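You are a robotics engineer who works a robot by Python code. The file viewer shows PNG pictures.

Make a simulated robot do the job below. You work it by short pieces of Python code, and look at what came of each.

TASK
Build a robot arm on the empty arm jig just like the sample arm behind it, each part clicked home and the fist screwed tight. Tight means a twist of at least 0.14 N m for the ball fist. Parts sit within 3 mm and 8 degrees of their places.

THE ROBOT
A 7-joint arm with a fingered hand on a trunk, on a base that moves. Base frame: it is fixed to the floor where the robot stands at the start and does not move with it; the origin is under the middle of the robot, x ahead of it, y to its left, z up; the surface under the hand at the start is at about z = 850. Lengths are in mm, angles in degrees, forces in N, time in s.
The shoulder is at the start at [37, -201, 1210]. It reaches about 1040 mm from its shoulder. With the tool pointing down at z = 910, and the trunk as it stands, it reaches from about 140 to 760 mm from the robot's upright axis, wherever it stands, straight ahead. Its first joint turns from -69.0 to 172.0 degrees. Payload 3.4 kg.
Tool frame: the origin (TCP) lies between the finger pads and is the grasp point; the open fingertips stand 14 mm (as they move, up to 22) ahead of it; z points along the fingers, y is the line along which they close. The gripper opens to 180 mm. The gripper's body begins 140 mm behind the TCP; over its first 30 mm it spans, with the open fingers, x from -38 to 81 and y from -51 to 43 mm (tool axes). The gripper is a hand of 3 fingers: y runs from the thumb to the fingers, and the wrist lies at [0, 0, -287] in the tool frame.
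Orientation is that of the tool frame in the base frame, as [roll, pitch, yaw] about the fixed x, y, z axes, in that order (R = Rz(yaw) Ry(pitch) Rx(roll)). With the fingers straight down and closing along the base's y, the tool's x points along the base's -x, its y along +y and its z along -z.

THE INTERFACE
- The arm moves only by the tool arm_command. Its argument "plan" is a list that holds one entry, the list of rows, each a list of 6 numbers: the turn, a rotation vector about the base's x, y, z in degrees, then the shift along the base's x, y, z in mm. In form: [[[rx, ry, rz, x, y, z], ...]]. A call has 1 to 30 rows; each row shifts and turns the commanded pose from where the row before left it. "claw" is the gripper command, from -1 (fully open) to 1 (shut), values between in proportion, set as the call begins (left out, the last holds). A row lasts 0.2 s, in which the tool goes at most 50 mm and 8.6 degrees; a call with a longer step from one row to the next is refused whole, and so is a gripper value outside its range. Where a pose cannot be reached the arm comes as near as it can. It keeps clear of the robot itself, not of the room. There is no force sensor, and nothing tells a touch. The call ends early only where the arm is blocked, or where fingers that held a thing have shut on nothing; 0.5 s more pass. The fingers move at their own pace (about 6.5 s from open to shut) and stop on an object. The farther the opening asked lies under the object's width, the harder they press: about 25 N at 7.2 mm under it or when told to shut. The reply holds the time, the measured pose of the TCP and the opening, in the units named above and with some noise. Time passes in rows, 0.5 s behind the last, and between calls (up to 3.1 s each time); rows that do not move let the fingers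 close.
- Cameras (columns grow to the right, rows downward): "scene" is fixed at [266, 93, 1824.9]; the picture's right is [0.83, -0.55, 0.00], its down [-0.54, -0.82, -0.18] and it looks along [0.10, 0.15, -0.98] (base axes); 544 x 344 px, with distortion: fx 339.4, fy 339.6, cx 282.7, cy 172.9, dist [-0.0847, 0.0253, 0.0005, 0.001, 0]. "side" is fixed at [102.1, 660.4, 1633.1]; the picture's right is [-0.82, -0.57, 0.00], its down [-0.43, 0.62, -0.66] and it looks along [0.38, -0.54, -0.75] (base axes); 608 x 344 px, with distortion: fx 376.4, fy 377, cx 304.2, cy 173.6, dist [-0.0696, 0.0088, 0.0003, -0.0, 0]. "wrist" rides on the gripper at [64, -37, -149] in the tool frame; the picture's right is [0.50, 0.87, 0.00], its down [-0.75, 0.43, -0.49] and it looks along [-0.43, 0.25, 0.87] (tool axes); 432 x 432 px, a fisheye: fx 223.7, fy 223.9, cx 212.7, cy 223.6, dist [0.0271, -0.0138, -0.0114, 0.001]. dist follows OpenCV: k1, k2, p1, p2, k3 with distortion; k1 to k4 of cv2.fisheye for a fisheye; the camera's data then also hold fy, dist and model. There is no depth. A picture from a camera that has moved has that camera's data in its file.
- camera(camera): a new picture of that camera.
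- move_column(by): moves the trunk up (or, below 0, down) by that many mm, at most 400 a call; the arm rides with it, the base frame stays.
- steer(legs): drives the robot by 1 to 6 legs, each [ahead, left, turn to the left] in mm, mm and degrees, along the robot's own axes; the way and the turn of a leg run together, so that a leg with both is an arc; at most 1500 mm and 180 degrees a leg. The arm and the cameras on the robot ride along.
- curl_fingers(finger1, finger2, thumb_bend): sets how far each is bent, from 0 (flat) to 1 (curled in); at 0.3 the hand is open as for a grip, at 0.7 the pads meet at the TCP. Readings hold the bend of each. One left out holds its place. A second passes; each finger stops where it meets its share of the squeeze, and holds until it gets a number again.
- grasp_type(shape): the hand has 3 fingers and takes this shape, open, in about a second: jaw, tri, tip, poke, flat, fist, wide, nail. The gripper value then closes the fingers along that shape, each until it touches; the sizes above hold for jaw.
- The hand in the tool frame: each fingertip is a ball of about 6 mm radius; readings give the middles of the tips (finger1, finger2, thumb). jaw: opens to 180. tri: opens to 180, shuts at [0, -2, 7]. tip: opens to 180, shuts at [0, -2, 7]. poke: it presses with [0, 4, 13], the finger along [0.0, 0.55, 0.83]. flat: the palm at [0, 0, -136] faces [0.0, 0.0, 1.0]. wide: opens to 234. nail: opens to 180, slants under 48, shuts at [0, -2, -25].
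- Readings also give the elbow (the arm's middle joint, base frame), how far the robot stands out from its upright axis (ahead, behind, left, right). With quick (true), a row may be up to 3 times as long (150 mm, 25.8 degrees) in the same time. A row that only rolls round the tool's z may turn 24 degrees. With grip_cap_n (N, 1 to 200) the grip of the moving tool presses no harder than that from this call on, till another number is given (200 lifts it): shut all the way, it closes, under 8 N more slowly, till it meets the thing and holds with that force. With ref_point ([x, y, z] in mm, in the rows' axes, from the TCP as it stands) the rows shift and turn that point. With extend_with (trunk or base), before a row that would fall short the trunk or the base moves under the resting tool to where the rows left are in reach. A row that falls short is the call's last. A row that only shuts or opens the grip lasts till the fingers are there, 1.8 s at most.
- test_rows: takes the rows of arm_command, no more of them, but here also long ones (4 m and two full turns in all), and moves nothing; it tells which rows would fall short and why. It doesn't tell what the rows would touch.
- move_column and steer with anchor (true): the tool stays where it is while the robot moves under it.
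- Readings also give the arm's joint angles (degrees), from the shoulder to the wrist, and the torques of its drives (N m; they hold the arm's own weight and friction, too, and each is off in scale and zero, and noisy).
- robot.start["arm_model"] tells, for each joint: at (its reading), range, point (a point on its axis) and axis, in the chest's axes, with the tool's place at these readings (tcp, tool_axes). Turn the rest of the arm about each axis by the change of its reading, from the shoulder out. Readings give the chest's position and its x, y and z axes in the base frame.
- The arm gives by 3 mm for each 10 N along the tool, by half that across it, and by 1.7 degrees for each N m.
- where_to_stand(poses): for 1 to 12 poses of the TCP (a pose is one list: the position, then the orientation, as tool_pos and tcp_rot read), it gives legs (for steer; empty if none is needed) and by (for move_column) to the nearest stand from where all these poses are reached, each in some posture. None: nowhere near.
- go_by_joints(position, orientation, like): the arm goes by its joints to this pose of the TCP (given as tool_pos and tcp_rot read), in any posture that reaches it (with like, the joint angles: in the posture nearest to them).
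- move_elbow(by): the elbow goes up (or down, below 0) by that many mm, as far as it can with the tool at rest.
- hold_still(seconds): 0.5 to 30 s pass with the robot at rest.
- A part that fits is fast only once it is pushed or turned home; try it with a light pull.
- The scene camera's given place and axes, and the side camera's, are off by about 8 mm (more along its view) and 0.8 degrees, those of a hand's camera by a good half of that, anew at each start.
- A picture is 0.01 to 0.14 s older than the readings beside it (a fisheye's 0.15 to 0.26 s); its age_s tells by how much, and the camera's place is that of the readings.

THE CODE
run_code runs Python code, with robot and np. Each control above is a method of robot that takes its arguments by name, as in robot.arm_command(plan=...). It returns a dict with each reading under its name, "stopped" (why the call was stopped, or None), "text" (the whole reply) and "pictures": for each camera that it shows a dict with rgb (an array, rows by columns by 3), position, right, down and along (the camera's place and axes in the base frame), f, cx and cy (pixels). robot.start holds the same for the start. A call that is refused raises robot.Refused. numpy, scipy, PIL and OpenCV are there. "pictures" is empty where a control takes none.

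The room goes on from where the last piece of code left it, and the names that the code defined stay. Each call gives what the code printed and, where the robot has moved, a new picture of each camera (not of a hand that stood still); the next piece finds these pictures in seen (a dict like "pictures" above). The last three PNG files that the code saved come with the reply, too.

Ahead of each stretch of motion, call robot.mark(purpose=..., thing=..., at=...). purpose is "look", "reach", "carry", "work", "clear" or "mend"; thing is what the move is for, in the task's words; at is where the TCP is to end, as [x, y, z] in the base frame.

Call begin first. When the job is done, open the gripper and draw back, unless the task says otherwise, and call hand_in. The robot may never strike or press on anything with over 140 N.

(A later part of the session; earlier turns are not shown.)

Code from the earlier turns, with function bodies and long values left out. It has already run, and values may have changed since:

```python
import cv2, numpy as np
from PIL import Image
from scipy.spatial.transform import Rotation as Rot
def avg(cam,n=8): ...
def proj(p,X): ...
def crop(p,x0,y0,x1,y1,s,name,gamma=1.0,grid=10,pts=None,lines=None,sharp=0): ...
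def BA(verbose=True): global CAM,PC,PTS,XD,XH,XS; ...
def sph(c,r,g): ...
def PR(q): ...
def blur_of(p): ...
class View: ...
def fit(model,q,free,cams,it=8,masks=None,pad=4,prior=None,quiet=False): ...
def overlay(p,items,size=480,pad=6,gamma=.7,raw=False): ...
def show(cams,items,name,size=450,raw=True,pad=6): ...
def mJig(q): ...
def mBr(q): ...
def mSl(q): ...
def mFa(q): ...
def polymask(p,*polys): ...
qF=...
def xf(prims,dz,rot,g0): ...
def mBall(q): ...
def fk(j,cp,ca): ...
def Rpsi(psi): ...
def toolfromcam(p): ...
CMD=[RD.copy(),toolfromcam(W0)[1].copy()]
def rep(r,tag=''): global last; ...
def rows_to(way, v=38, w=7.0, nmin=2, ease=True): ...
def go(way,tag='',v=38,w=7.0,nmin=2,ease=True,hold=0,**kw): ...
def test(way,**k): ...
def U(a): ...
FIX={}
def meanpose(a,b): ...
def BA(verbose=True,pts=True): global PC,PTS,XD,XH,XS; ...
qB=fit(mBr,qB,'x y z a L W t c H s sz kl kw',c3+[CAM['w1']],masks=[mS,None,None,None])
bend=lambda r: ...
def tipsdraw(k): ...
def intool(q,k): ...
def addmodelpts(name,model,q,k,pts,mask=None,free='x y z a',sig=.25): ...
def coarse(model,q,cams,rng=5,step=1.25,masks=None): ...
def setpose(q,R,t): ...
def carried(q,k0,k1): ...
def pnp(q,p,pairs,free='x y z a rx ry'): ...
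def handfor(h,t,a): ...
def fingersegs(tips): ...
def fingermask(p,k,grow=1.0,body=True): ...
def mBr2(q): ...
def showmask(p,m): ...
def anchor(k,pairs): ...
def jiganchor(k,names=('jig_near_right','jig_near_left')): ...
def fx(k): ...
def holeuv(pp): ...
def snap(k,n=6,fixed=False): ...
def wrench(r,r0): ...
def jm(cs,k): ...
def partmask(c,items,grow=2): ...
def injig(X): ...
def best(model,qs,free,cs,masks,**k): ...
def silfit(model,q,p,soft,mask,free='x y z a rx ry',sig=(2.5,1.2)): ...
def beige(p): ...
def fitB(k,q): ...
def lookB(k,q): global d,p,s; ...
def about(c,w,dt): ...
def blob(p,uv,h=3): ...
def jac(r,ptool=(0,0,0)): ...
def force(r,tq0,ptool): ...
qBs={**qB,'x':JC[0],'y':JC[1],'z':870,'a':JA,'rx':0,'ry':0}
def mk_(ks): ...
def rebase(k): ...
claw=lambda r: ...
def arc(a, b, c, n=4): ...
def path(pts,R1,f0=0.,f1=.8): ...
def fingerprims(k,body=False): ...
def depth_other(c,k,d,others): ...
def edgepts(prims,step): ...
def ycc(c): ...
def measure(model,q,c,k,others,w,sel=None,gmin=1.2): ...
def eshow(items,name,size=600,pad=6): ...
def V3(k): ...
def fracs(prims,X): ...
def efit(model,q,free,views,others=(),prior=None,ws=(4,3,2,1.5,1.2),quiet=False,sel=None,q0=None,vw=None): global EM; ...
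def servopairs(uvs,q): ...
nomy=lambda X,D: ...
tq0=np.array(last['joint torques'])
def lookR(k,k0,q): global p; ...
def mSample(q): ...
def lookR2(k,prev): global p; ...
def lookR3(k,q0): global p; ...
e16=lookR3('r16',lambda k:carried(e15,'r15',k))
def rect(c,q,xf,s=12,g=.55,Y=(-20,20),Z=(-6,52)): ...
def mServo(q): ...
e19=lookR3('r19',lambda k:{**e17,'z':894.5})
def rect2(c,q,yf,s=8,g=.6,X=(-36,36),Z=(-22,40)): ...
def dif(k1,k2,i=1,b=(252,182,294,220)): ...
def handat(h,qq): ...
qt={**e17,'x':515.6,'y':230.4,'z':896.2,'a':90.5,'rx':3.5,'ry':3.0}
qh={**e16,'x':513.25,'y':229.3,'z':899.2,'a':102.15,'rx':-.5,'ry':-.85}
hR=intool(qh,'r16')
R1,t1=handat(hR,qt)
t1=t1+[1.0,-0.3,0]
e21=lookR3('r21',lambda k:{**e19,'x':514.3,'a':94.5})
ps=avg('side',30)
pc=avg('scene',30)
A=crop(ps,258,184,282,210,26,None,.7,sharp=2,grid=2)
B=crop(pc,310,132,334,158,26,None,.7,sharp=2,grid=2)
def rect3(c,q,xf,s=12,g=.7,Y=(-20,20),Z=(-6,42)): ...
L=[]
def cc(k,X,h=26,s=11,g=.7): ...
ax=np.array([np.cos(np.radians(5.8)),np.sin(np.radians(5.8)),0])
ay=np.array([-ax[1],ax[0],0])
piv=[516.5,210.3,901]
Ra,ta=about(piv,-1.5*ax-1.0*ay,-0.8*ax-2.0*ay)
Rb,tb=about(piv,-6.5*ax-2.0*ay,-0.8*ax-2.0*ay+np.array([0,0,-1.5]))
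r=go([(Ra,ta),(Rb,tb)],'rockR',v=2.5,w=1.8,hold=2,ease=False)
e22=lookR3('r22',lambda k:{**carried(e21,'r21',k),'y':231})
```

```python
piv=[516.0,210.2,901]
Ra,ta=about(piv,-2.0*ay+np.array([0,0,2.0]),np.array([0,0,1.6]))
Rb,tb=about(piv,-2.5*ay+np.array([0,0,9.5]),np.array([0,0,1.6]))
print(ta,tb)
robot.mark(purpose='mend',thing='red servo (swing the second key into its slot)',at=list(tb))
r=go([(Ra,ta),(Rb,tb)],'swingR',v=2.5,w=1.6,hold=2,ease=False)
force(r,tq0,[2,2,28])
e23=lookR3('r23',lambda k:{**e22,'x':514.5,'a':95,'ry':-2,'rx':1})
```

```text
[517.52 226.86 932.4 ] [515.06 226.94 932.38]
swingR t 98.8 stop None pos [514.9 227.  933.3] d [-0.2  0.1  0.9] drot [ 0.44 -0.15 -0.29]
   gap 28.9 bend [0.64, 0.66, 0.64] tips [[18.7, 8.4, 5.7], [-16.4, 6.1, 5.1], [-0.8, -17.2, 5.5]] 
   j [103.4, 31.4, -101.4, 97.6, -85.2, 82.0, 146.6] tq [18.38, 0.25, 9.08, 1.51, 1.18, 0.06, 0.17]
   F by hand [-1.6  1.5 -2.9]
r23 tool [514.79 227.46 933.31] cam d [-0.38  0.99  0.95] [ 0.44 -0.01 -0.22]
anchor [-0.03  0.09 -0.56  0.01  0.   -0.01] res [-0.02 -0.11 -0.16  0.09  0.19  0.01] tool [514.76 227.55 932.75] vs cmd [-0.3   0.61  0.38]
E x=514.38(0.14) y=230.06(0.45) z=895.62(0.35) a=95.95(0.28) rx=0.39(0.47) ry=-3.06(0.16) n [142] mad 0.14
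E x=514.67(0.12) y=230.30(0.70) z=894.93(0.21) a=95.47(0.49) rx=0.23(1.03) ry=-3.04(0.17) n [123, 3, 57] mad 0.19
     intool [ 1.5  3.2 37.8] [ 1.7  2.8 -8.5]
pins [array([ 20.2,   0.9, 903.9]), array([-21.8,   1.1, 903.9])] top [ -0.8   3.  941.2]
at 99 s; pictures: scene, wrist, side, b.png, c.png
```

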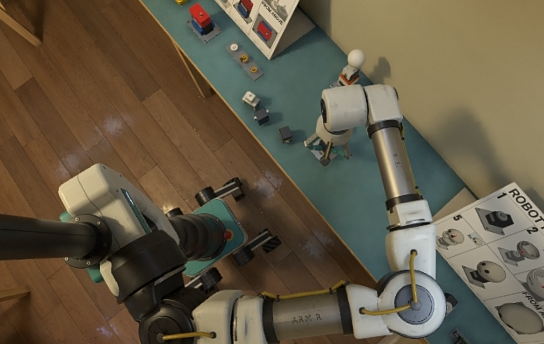

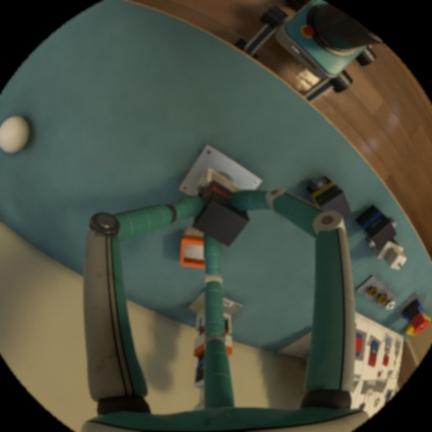

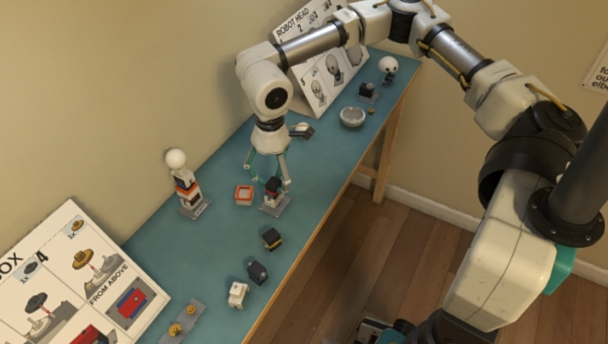

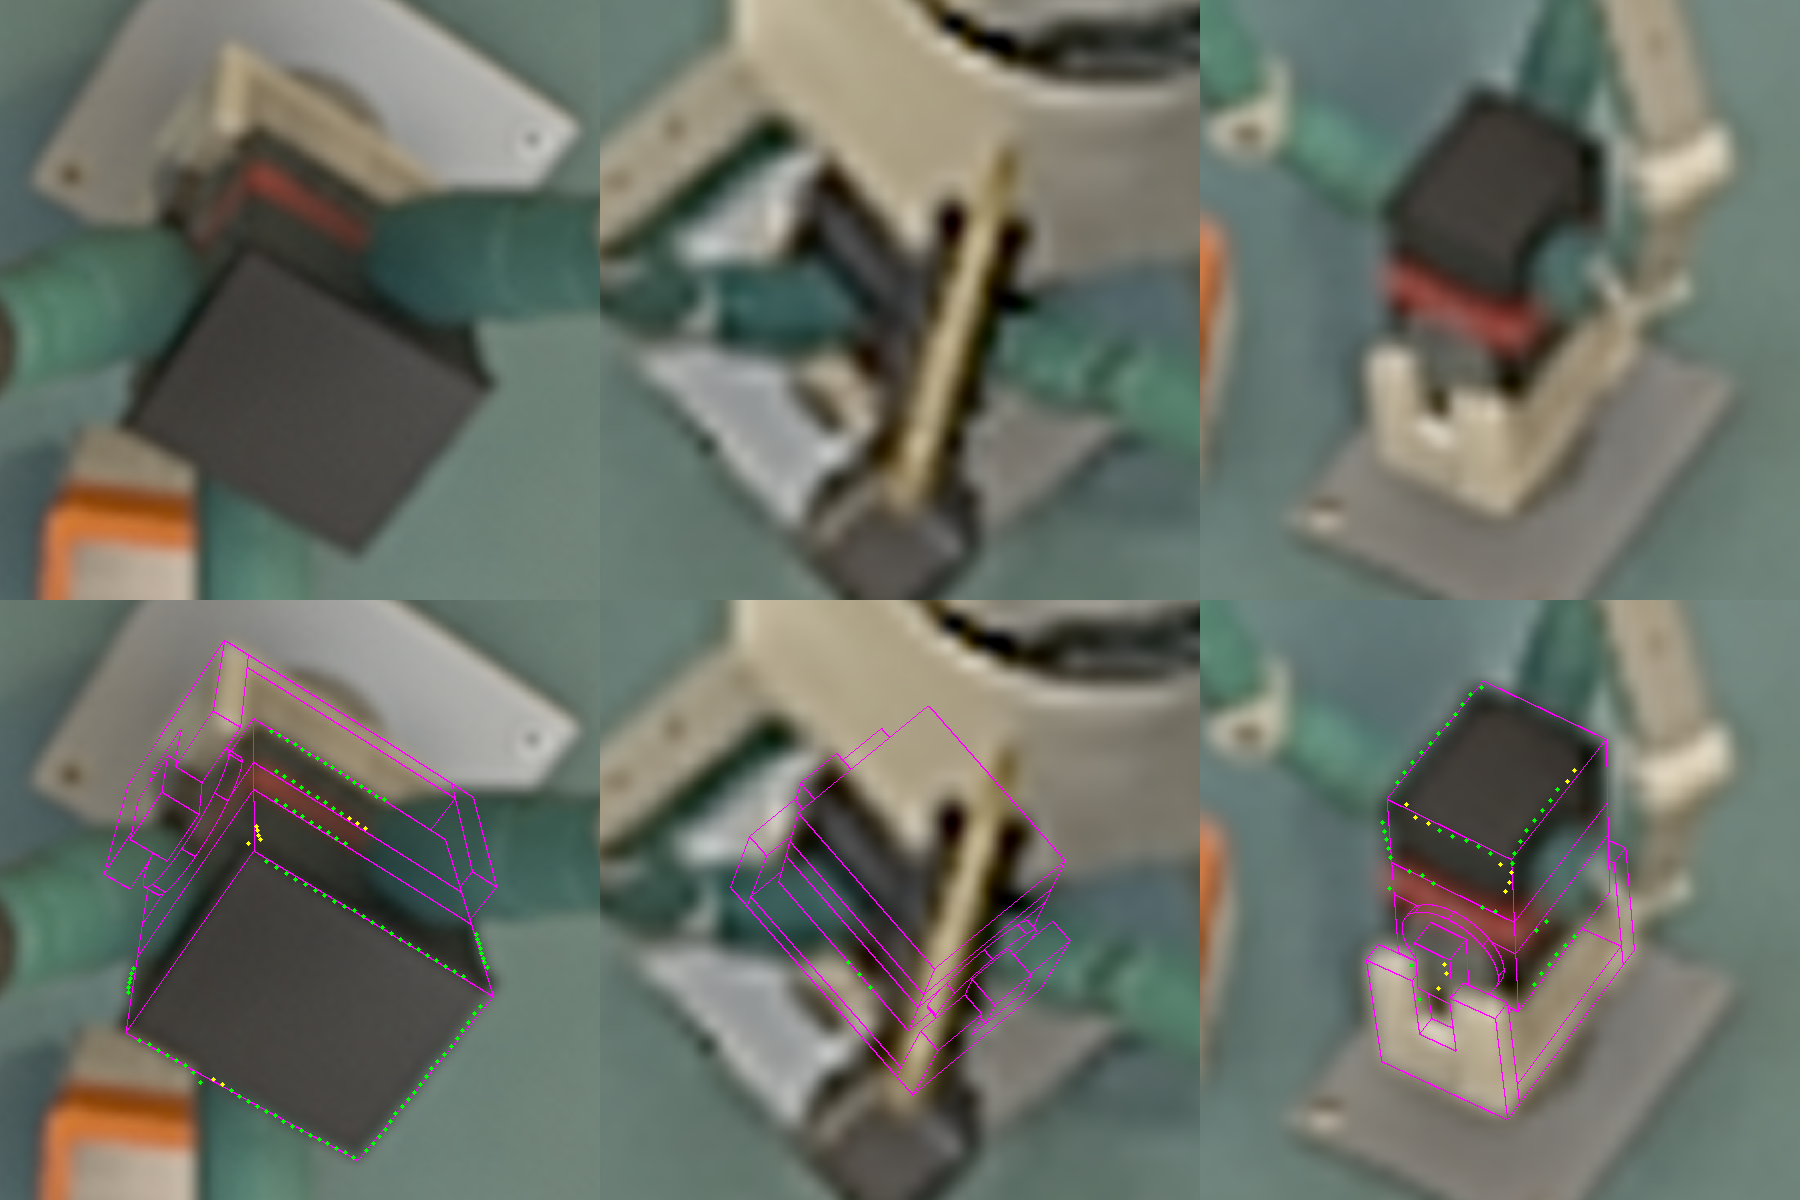

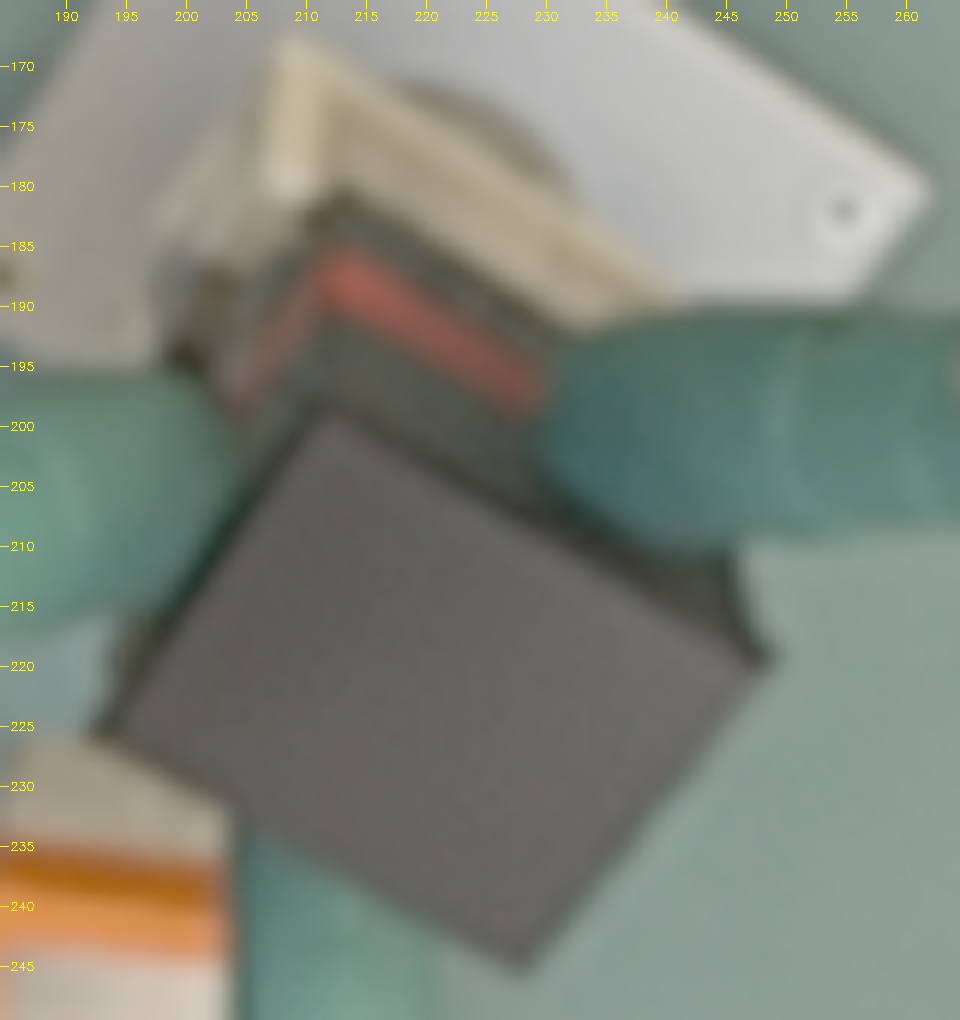

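```python
piv=[514.7,230.5,900]
Ra,ta=about(piv,3.0*ay+np.array([0,0,-2.5]),0.6*ax-0.5*ay+np.array([0,0,-2.0]))
print(ta)
robot.mark(purpose='work',thing='red servo (slide it down the slots)',at=[ta[0],ta[1],921])
r=go([(Ra,ta),(Ra,[ta[0],ta[1],920.5])],'insR',v=4,w=2,hold=2,ease=False)
force(r,tq0,[2,2,28])
e24=lookR3('r24',lambda k:{**carried(e23,'r23',k),'a':95,'x':514.6})
```

```text
[517.24 226.62 930.34]
insR t 100.3 stop None pos [516.4 227.5 920.2] d [-0.8  0.9 -0.3] drot [ 0.14 -0.1  -0.51]
   gap 28.9 bend [0.64, 0.66, 0.64] tips [[18.7, 6.5, 6.1], [-16.4, 6.1, 5.1], [-0.8, -17.2, 5.5]] 
   j [101.9, 30.0, -101.9, 94.2, -83.7, 83.0, 147.0] tq [19.17, 1.11, 8.72, 2.43, 1.17, 0.58, 0.22]
   F by hand [-2.4 -0.1 -1.6]
r24 tool [516.76 227.9  920.53] cam d [-0.11  1.68  0.37] [ 0.09 -0.09 -0.4 ]
anchor [ 0.41 -0.4   0.39  0.   -0.   -0.04] res [ 0.01 -0.08  0.02  0.16 -0.07 -0.06] tool [517.18 227.5  920.93] vs cmd [-0.06  0.88  0.43]
E x=514.56(0.12) y=229.47(0.39) z=883.85(0.33) a=94.65(0.27) rx=-0.43(0.43) ry=-0.07(0.15) n [133] mad 0.11
E x=514.86(0.10) y=229.80(0.50) z=882.88(0.21) a=94.29(0.37) rx=-0.60(0.72) ry=0.01(0.15) n [115, 10, 48] mad 0.14
     intool [ 1.9  3.1 38. ] [ 2.   2.9 -8.3]
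pins [array([ 19.7,  -0.2, 891.7]), array([-22.3,   0.9, 892.1])] top [ -0.9   0.3 929.2]
at 100 s; pictures: scene, wrist, side, b.png, c.png
```

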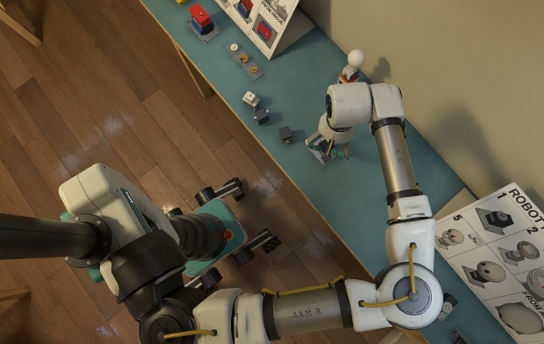

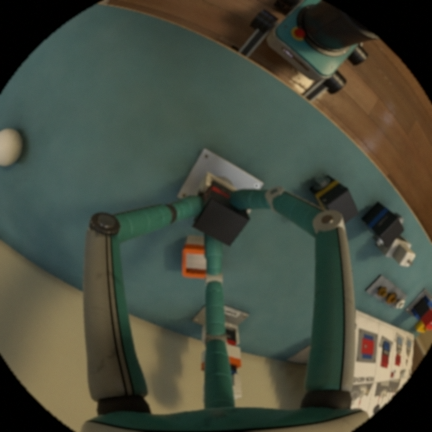

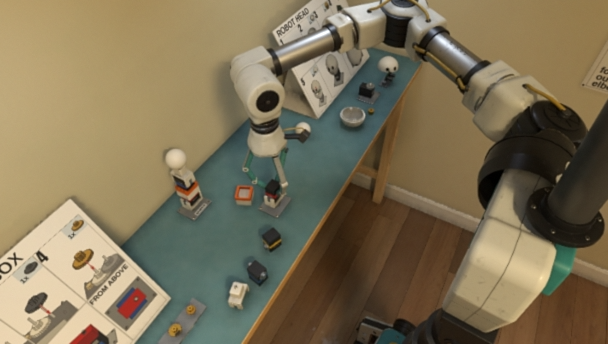

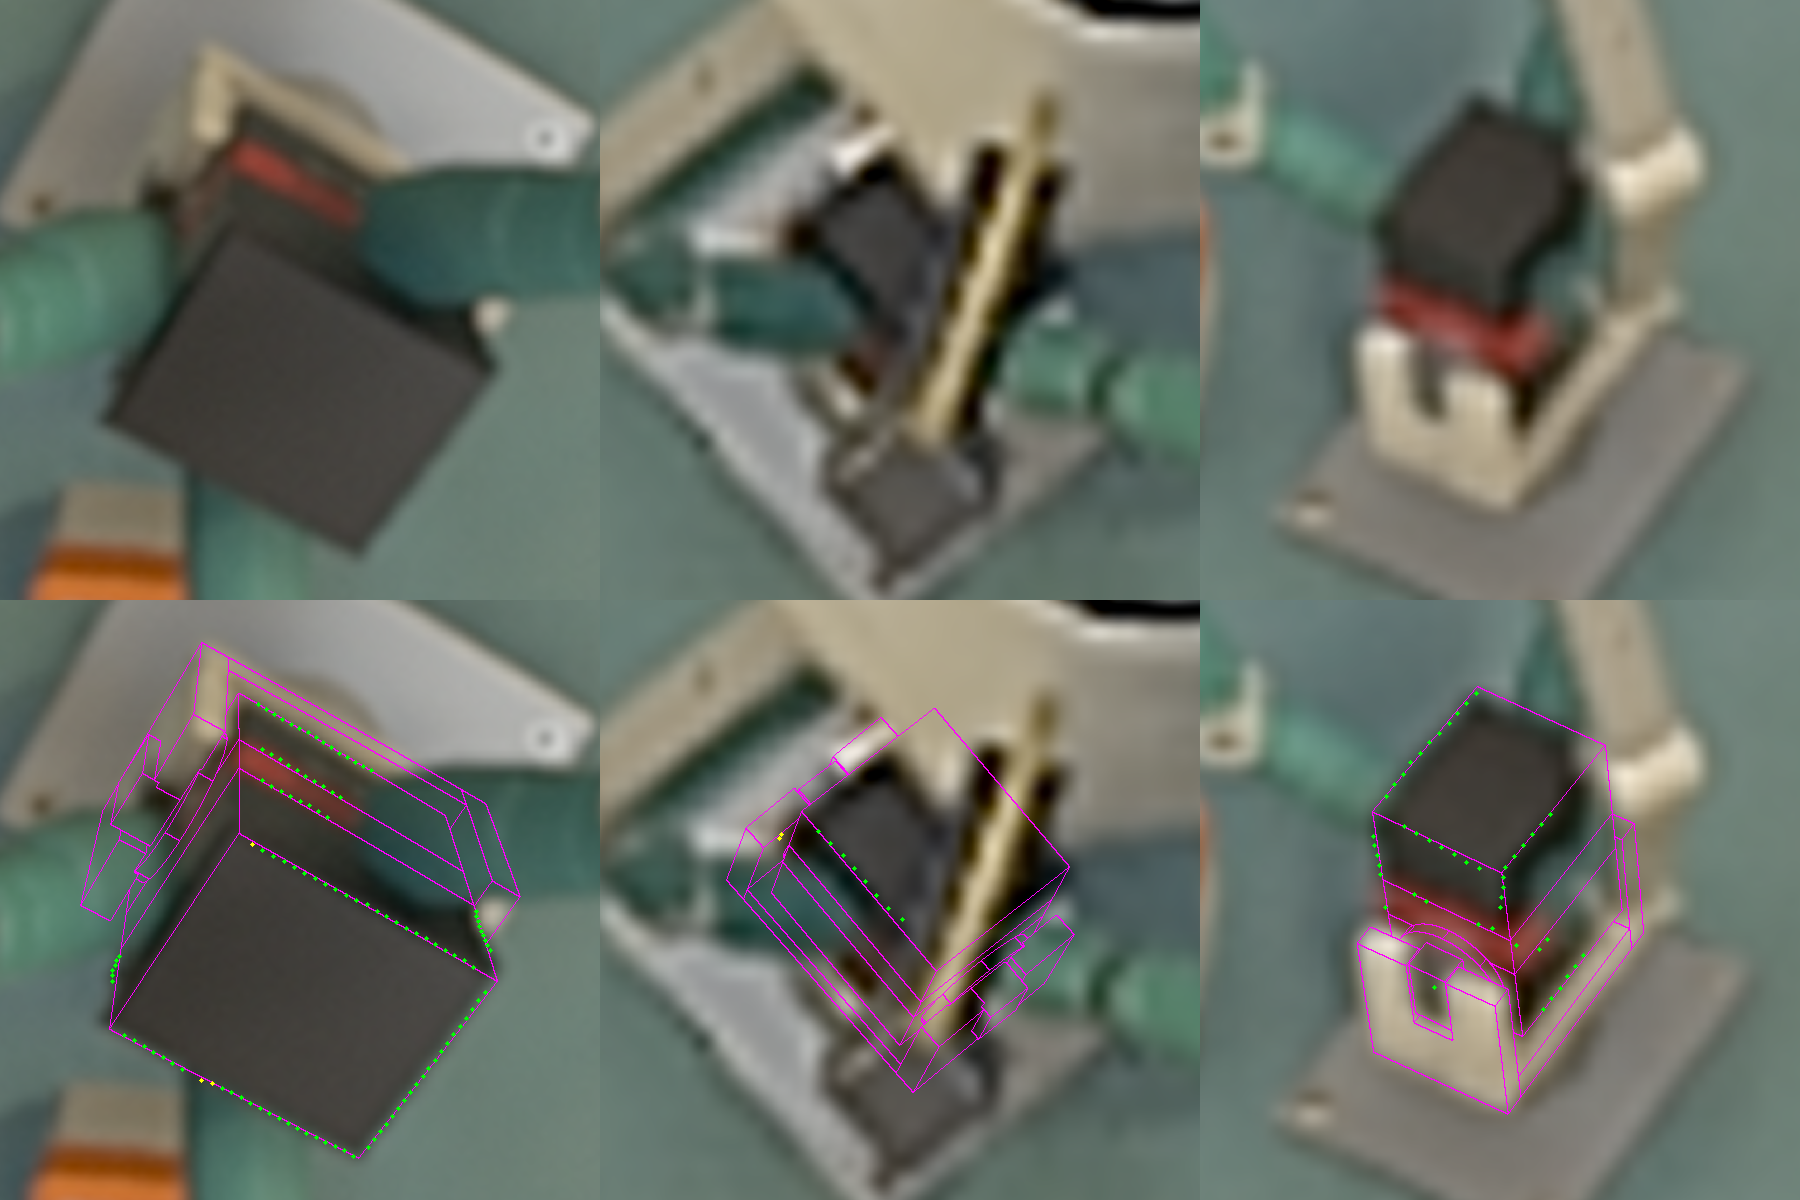

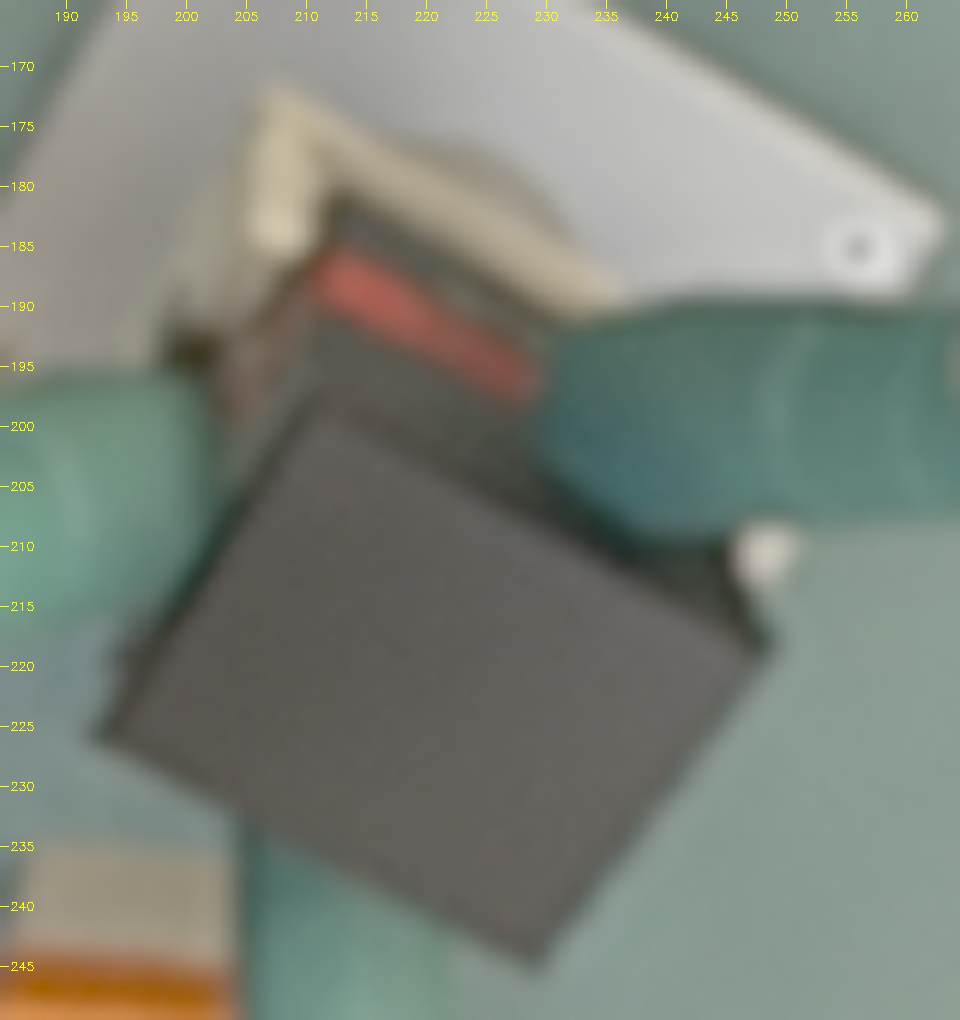

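```python
t1=CMD[1]+[0.3,0,-11]
robot.mark(purpose='work',thing='red servo (press it home)',at=[t1[0],t1[1],917])
r=go([(CMD[0],t1)],'pressR',v=4,hold=2,ease=False)
force(r,tq0,[2,2,28])
e25=lookR3('r25',lambda k:{**e24,'z':881.5})
Image.fromarray(np.hstack([dif('r25','r24',b=(252,174,294,212)),dif('r25','r9',b=(252,174,294,212)),crop(FIX['r25'][1],252,174,294,212,11,None,.7,sharp=1,grid=5),crop(FIX['r9'][1],252,174,294,212,11,None,.7,sharp=1,grid=5)])).save('a.png')
```

```text
pressR t 101.4 stop None pos [516.  228.  917.5] d [-1.5  1.4  8. ] drot [ 0.07 -0.41 -0.51]
   gap 29.8 bend [0.64, 0.66, 0.64] tips [[18.7, 6.5, 6.1], [-16.4, 6.1, 5.1], [0.1, -16.9, 4.6]] 
   j [102.6, 29.8, -103.1, 94.2, -83.3, 81.9, 147.0] tq [11.81, 0.55, 2.99, 2.5, 0.55, 0.23, 0.13]
   F by hand [ -2.7   1.  -16.9]
r25 tool [516.49 227.9  917.63] cam d [-0.56  1.17  8.27] [ 0.03 -0.42 -0.54]
anchor [-1.87 -0.02  2.79 -0.13 -0.01  0.59] res [-0.85  1.43  1.54 -2.07 -0.5   0.58] tool [514.63 227.88 920.43] vs cmd [-2.92  1.26 10.93]
E x=511.90(0.13) y=229.24(0.49) z=883.99(0.38) a=95.62(0.26) rx=-2.18(0.51) ry=0.04(0.17) n [145] mad 0.10
E x=511.98(0.14) y=229.52(0.66) z=883.77(0.36) a=95.46(0.37) rx=-1.89(0.91) ry=0.05(0.18) n [127, 9, 38] mad 0.14
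     intool [ 2.5  2.7 36.6] [ 2.2  3.2 -9.7]
pins [array([ 19.9,   3.1, 892.1]), array([-22.1,   3.4, 893.5])] top [  0.2   3.1 930. ]
at 101 s; pictures: scene, wrist, side, b.png, c.png, a.png
```

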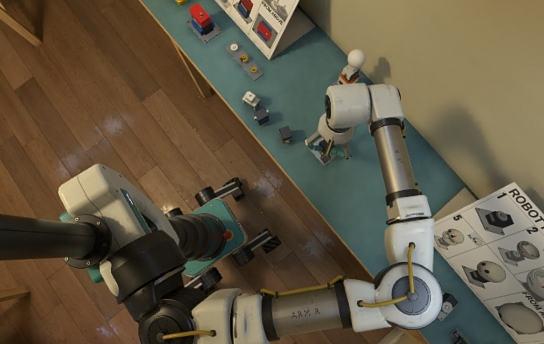

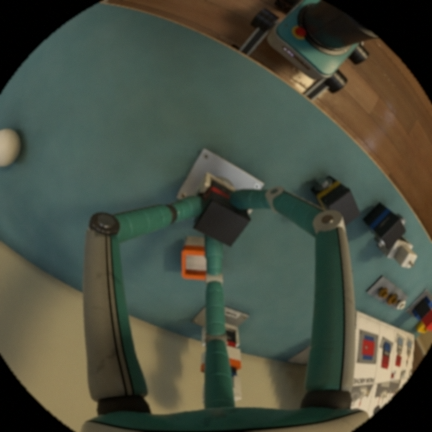

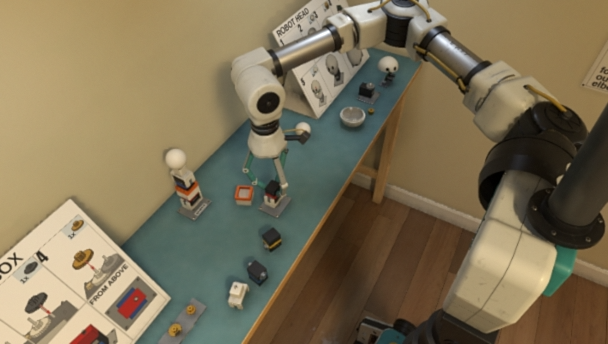

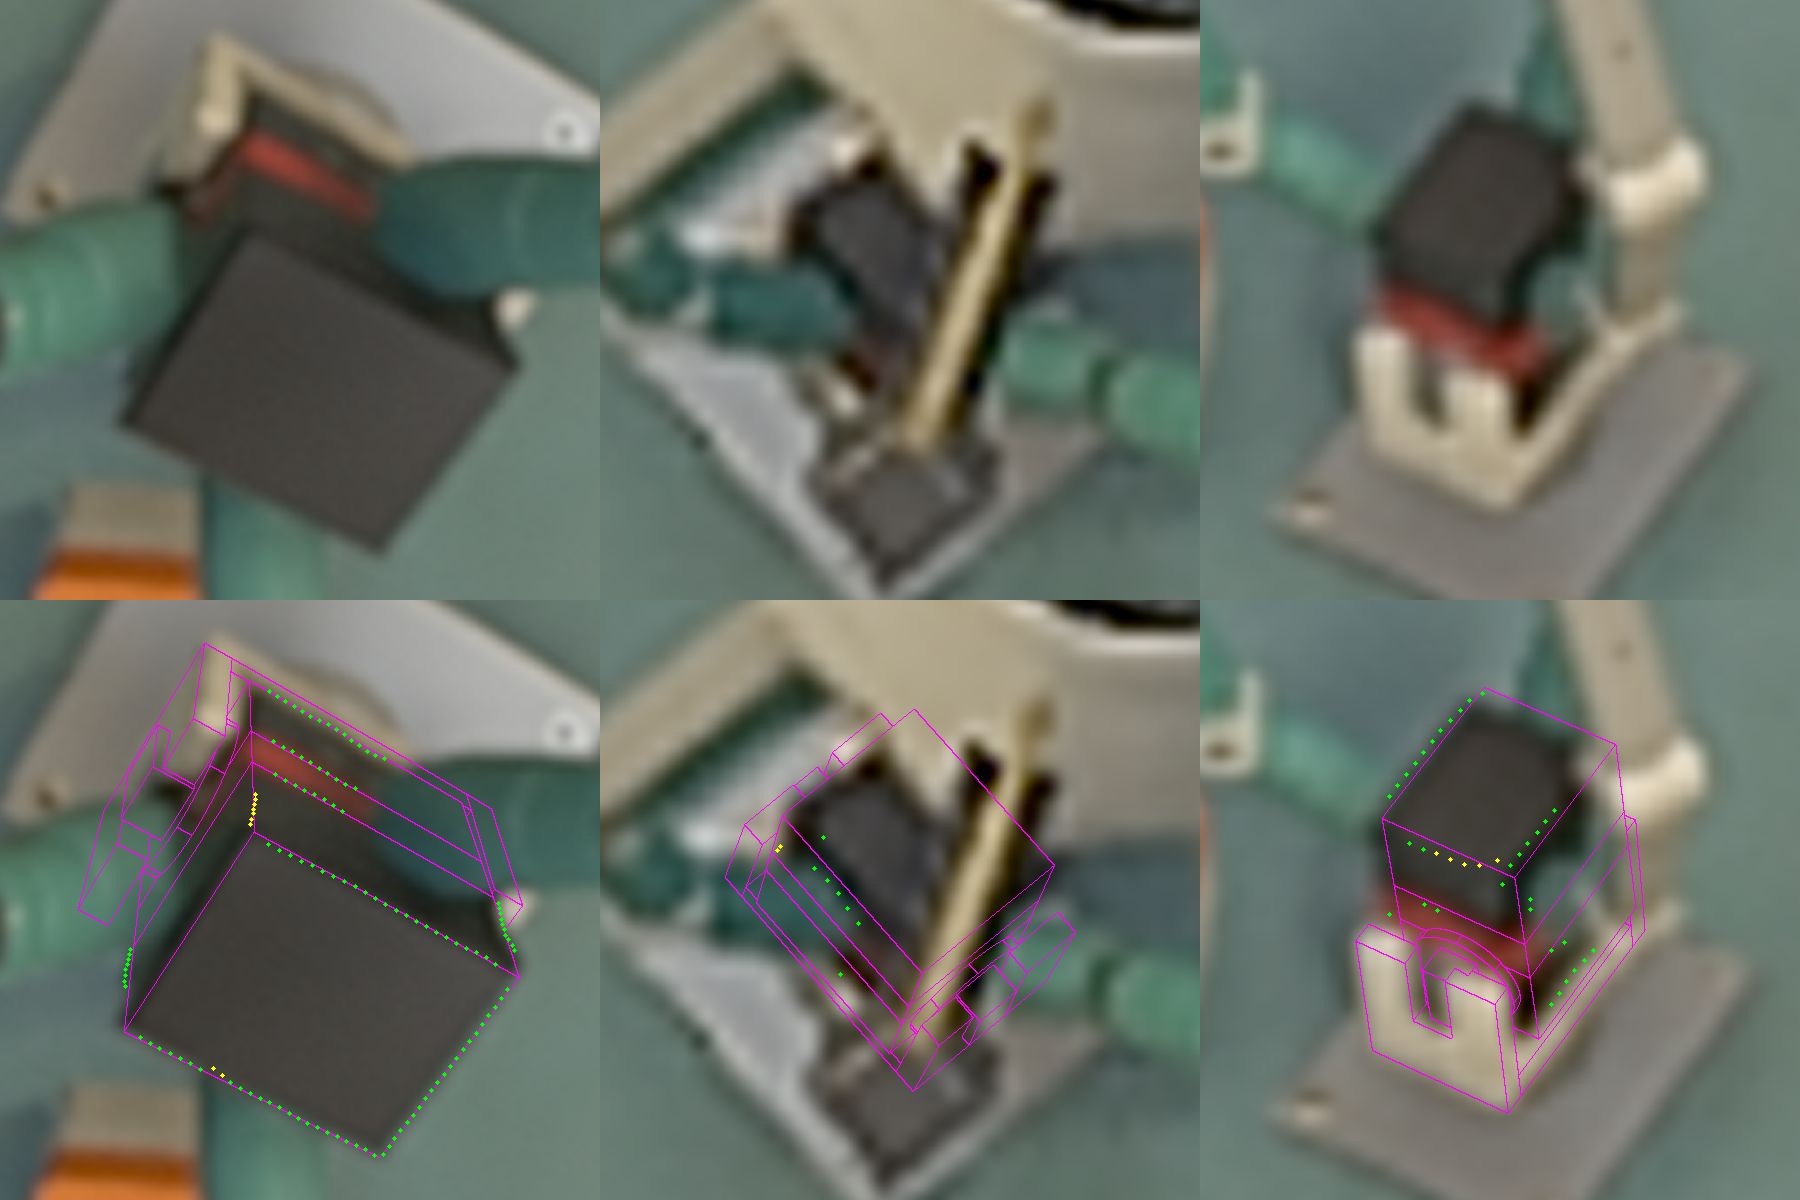

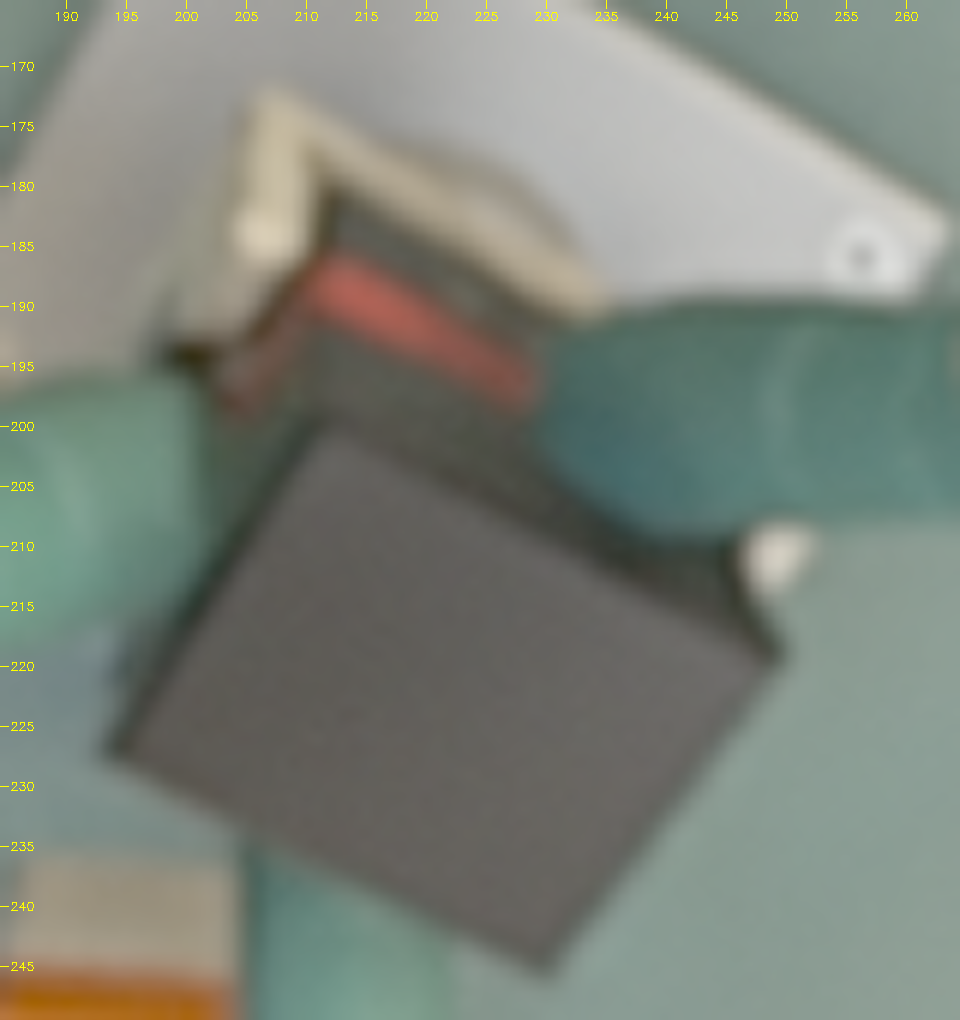

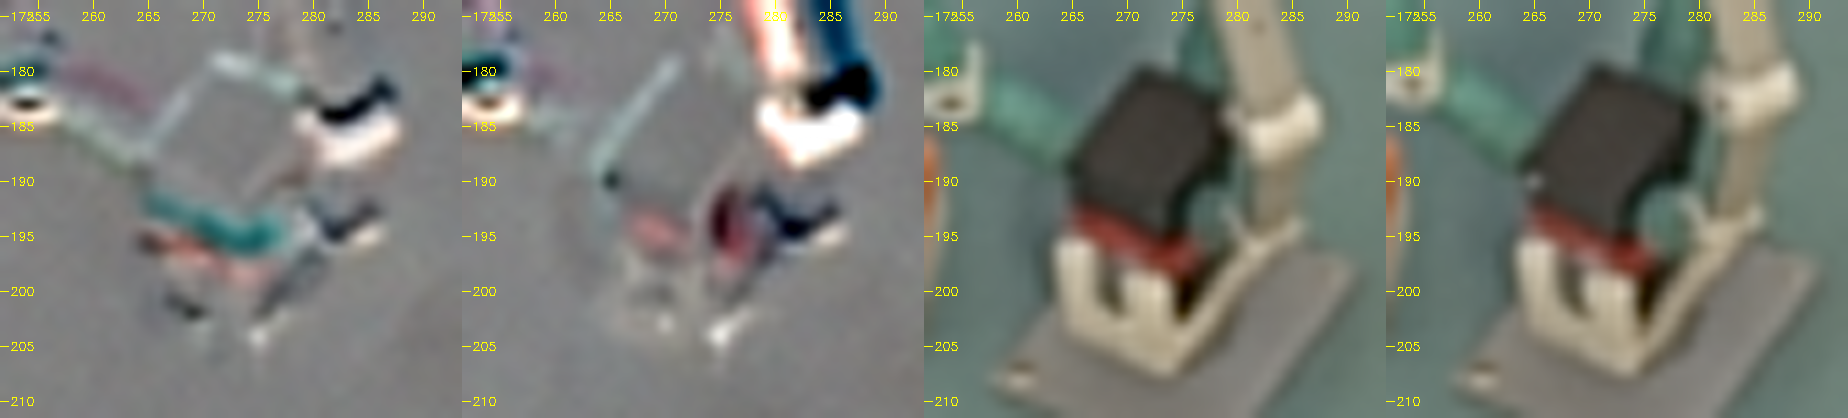

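```python
t1=np.array([CMD[1][0],CMD[1][1],924.5])
robot.mark(purpose='work',thing='red servo (light pull to check the click)',at=list(t1))
r=go([(CMD[0],t1)],'pullR',v=7,hold=2)
force(r,tq0,[2,2,28])
e26=lookR3('r26',lambda k:{**e24,'z':PC[k][1][2]-38.3})
Image.fromarray(np.hstack([dif('r26','r25',b=(252,174,294,212)),dif('r26','r24',b=(252,174,294,212)),crop(FIX['r26'][1],252,174,294,212,11,None,.7,sharp=1,grid=5)])).save('a.png')
```

```text
pullR t 102.8 stop None pos [516.2 227.7 919.1] d [-1.3  1.1 -5.4] drot [-0.06 -0.12 -0.51]
   gap 28.7 bend [0.64, 0.66, 0.64] tips [[19.5, 8.0, 6.0], [-15.6, 7.1, 5.7], [0.1, -16.6, 5.3]] 
   j [103.0, 30.0, -102.9, 94.5, -83.0, 82.4, 147.2] tq [25.46, 2.32, 12.94, 1.74, 1.72, 1.06, 0.17]
   F by hand [-2.2 -1.7 11.3]
r26 tool [516.81 227.4  920.36] cam d [-0.12  0.49 -2.89] [-0.03 -0.12 -0.55]
anchor [ 0.35  0.32 -0.05  0.   -0.01  0.01] res [-0.   -0.12 -0.11  0.03  0.12  0.13] tool [517.16 227.73 920.31] vs cmd [-0.38  1.11 -4.19]
E x=513.51(0.14) y=232.39(0.66) z=883.56(0.41) a=96.70(0.38) rx=3.23(0.80) ry=0.46(0.22) n [126] mad 0.15
E x=514.34(0.11) y=229.27(0.53) z=882.00(0.26) a=94.66(0.35) rx=-2.52(0.77) ry=0.08(0.15) n [121, 9, 46] mad 0.15
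     intool [ 2.5  2.5 38.3] [ 2.4  3.7 -8. ]
pins [array([ 19.5,   0.5, 890.1]), array([-22.4,   1.3, 891.9])] top [  0.2   0.7 928.3]
at 103 s; pictures: scene, wrist, side, b.png, c.png, a.png
```

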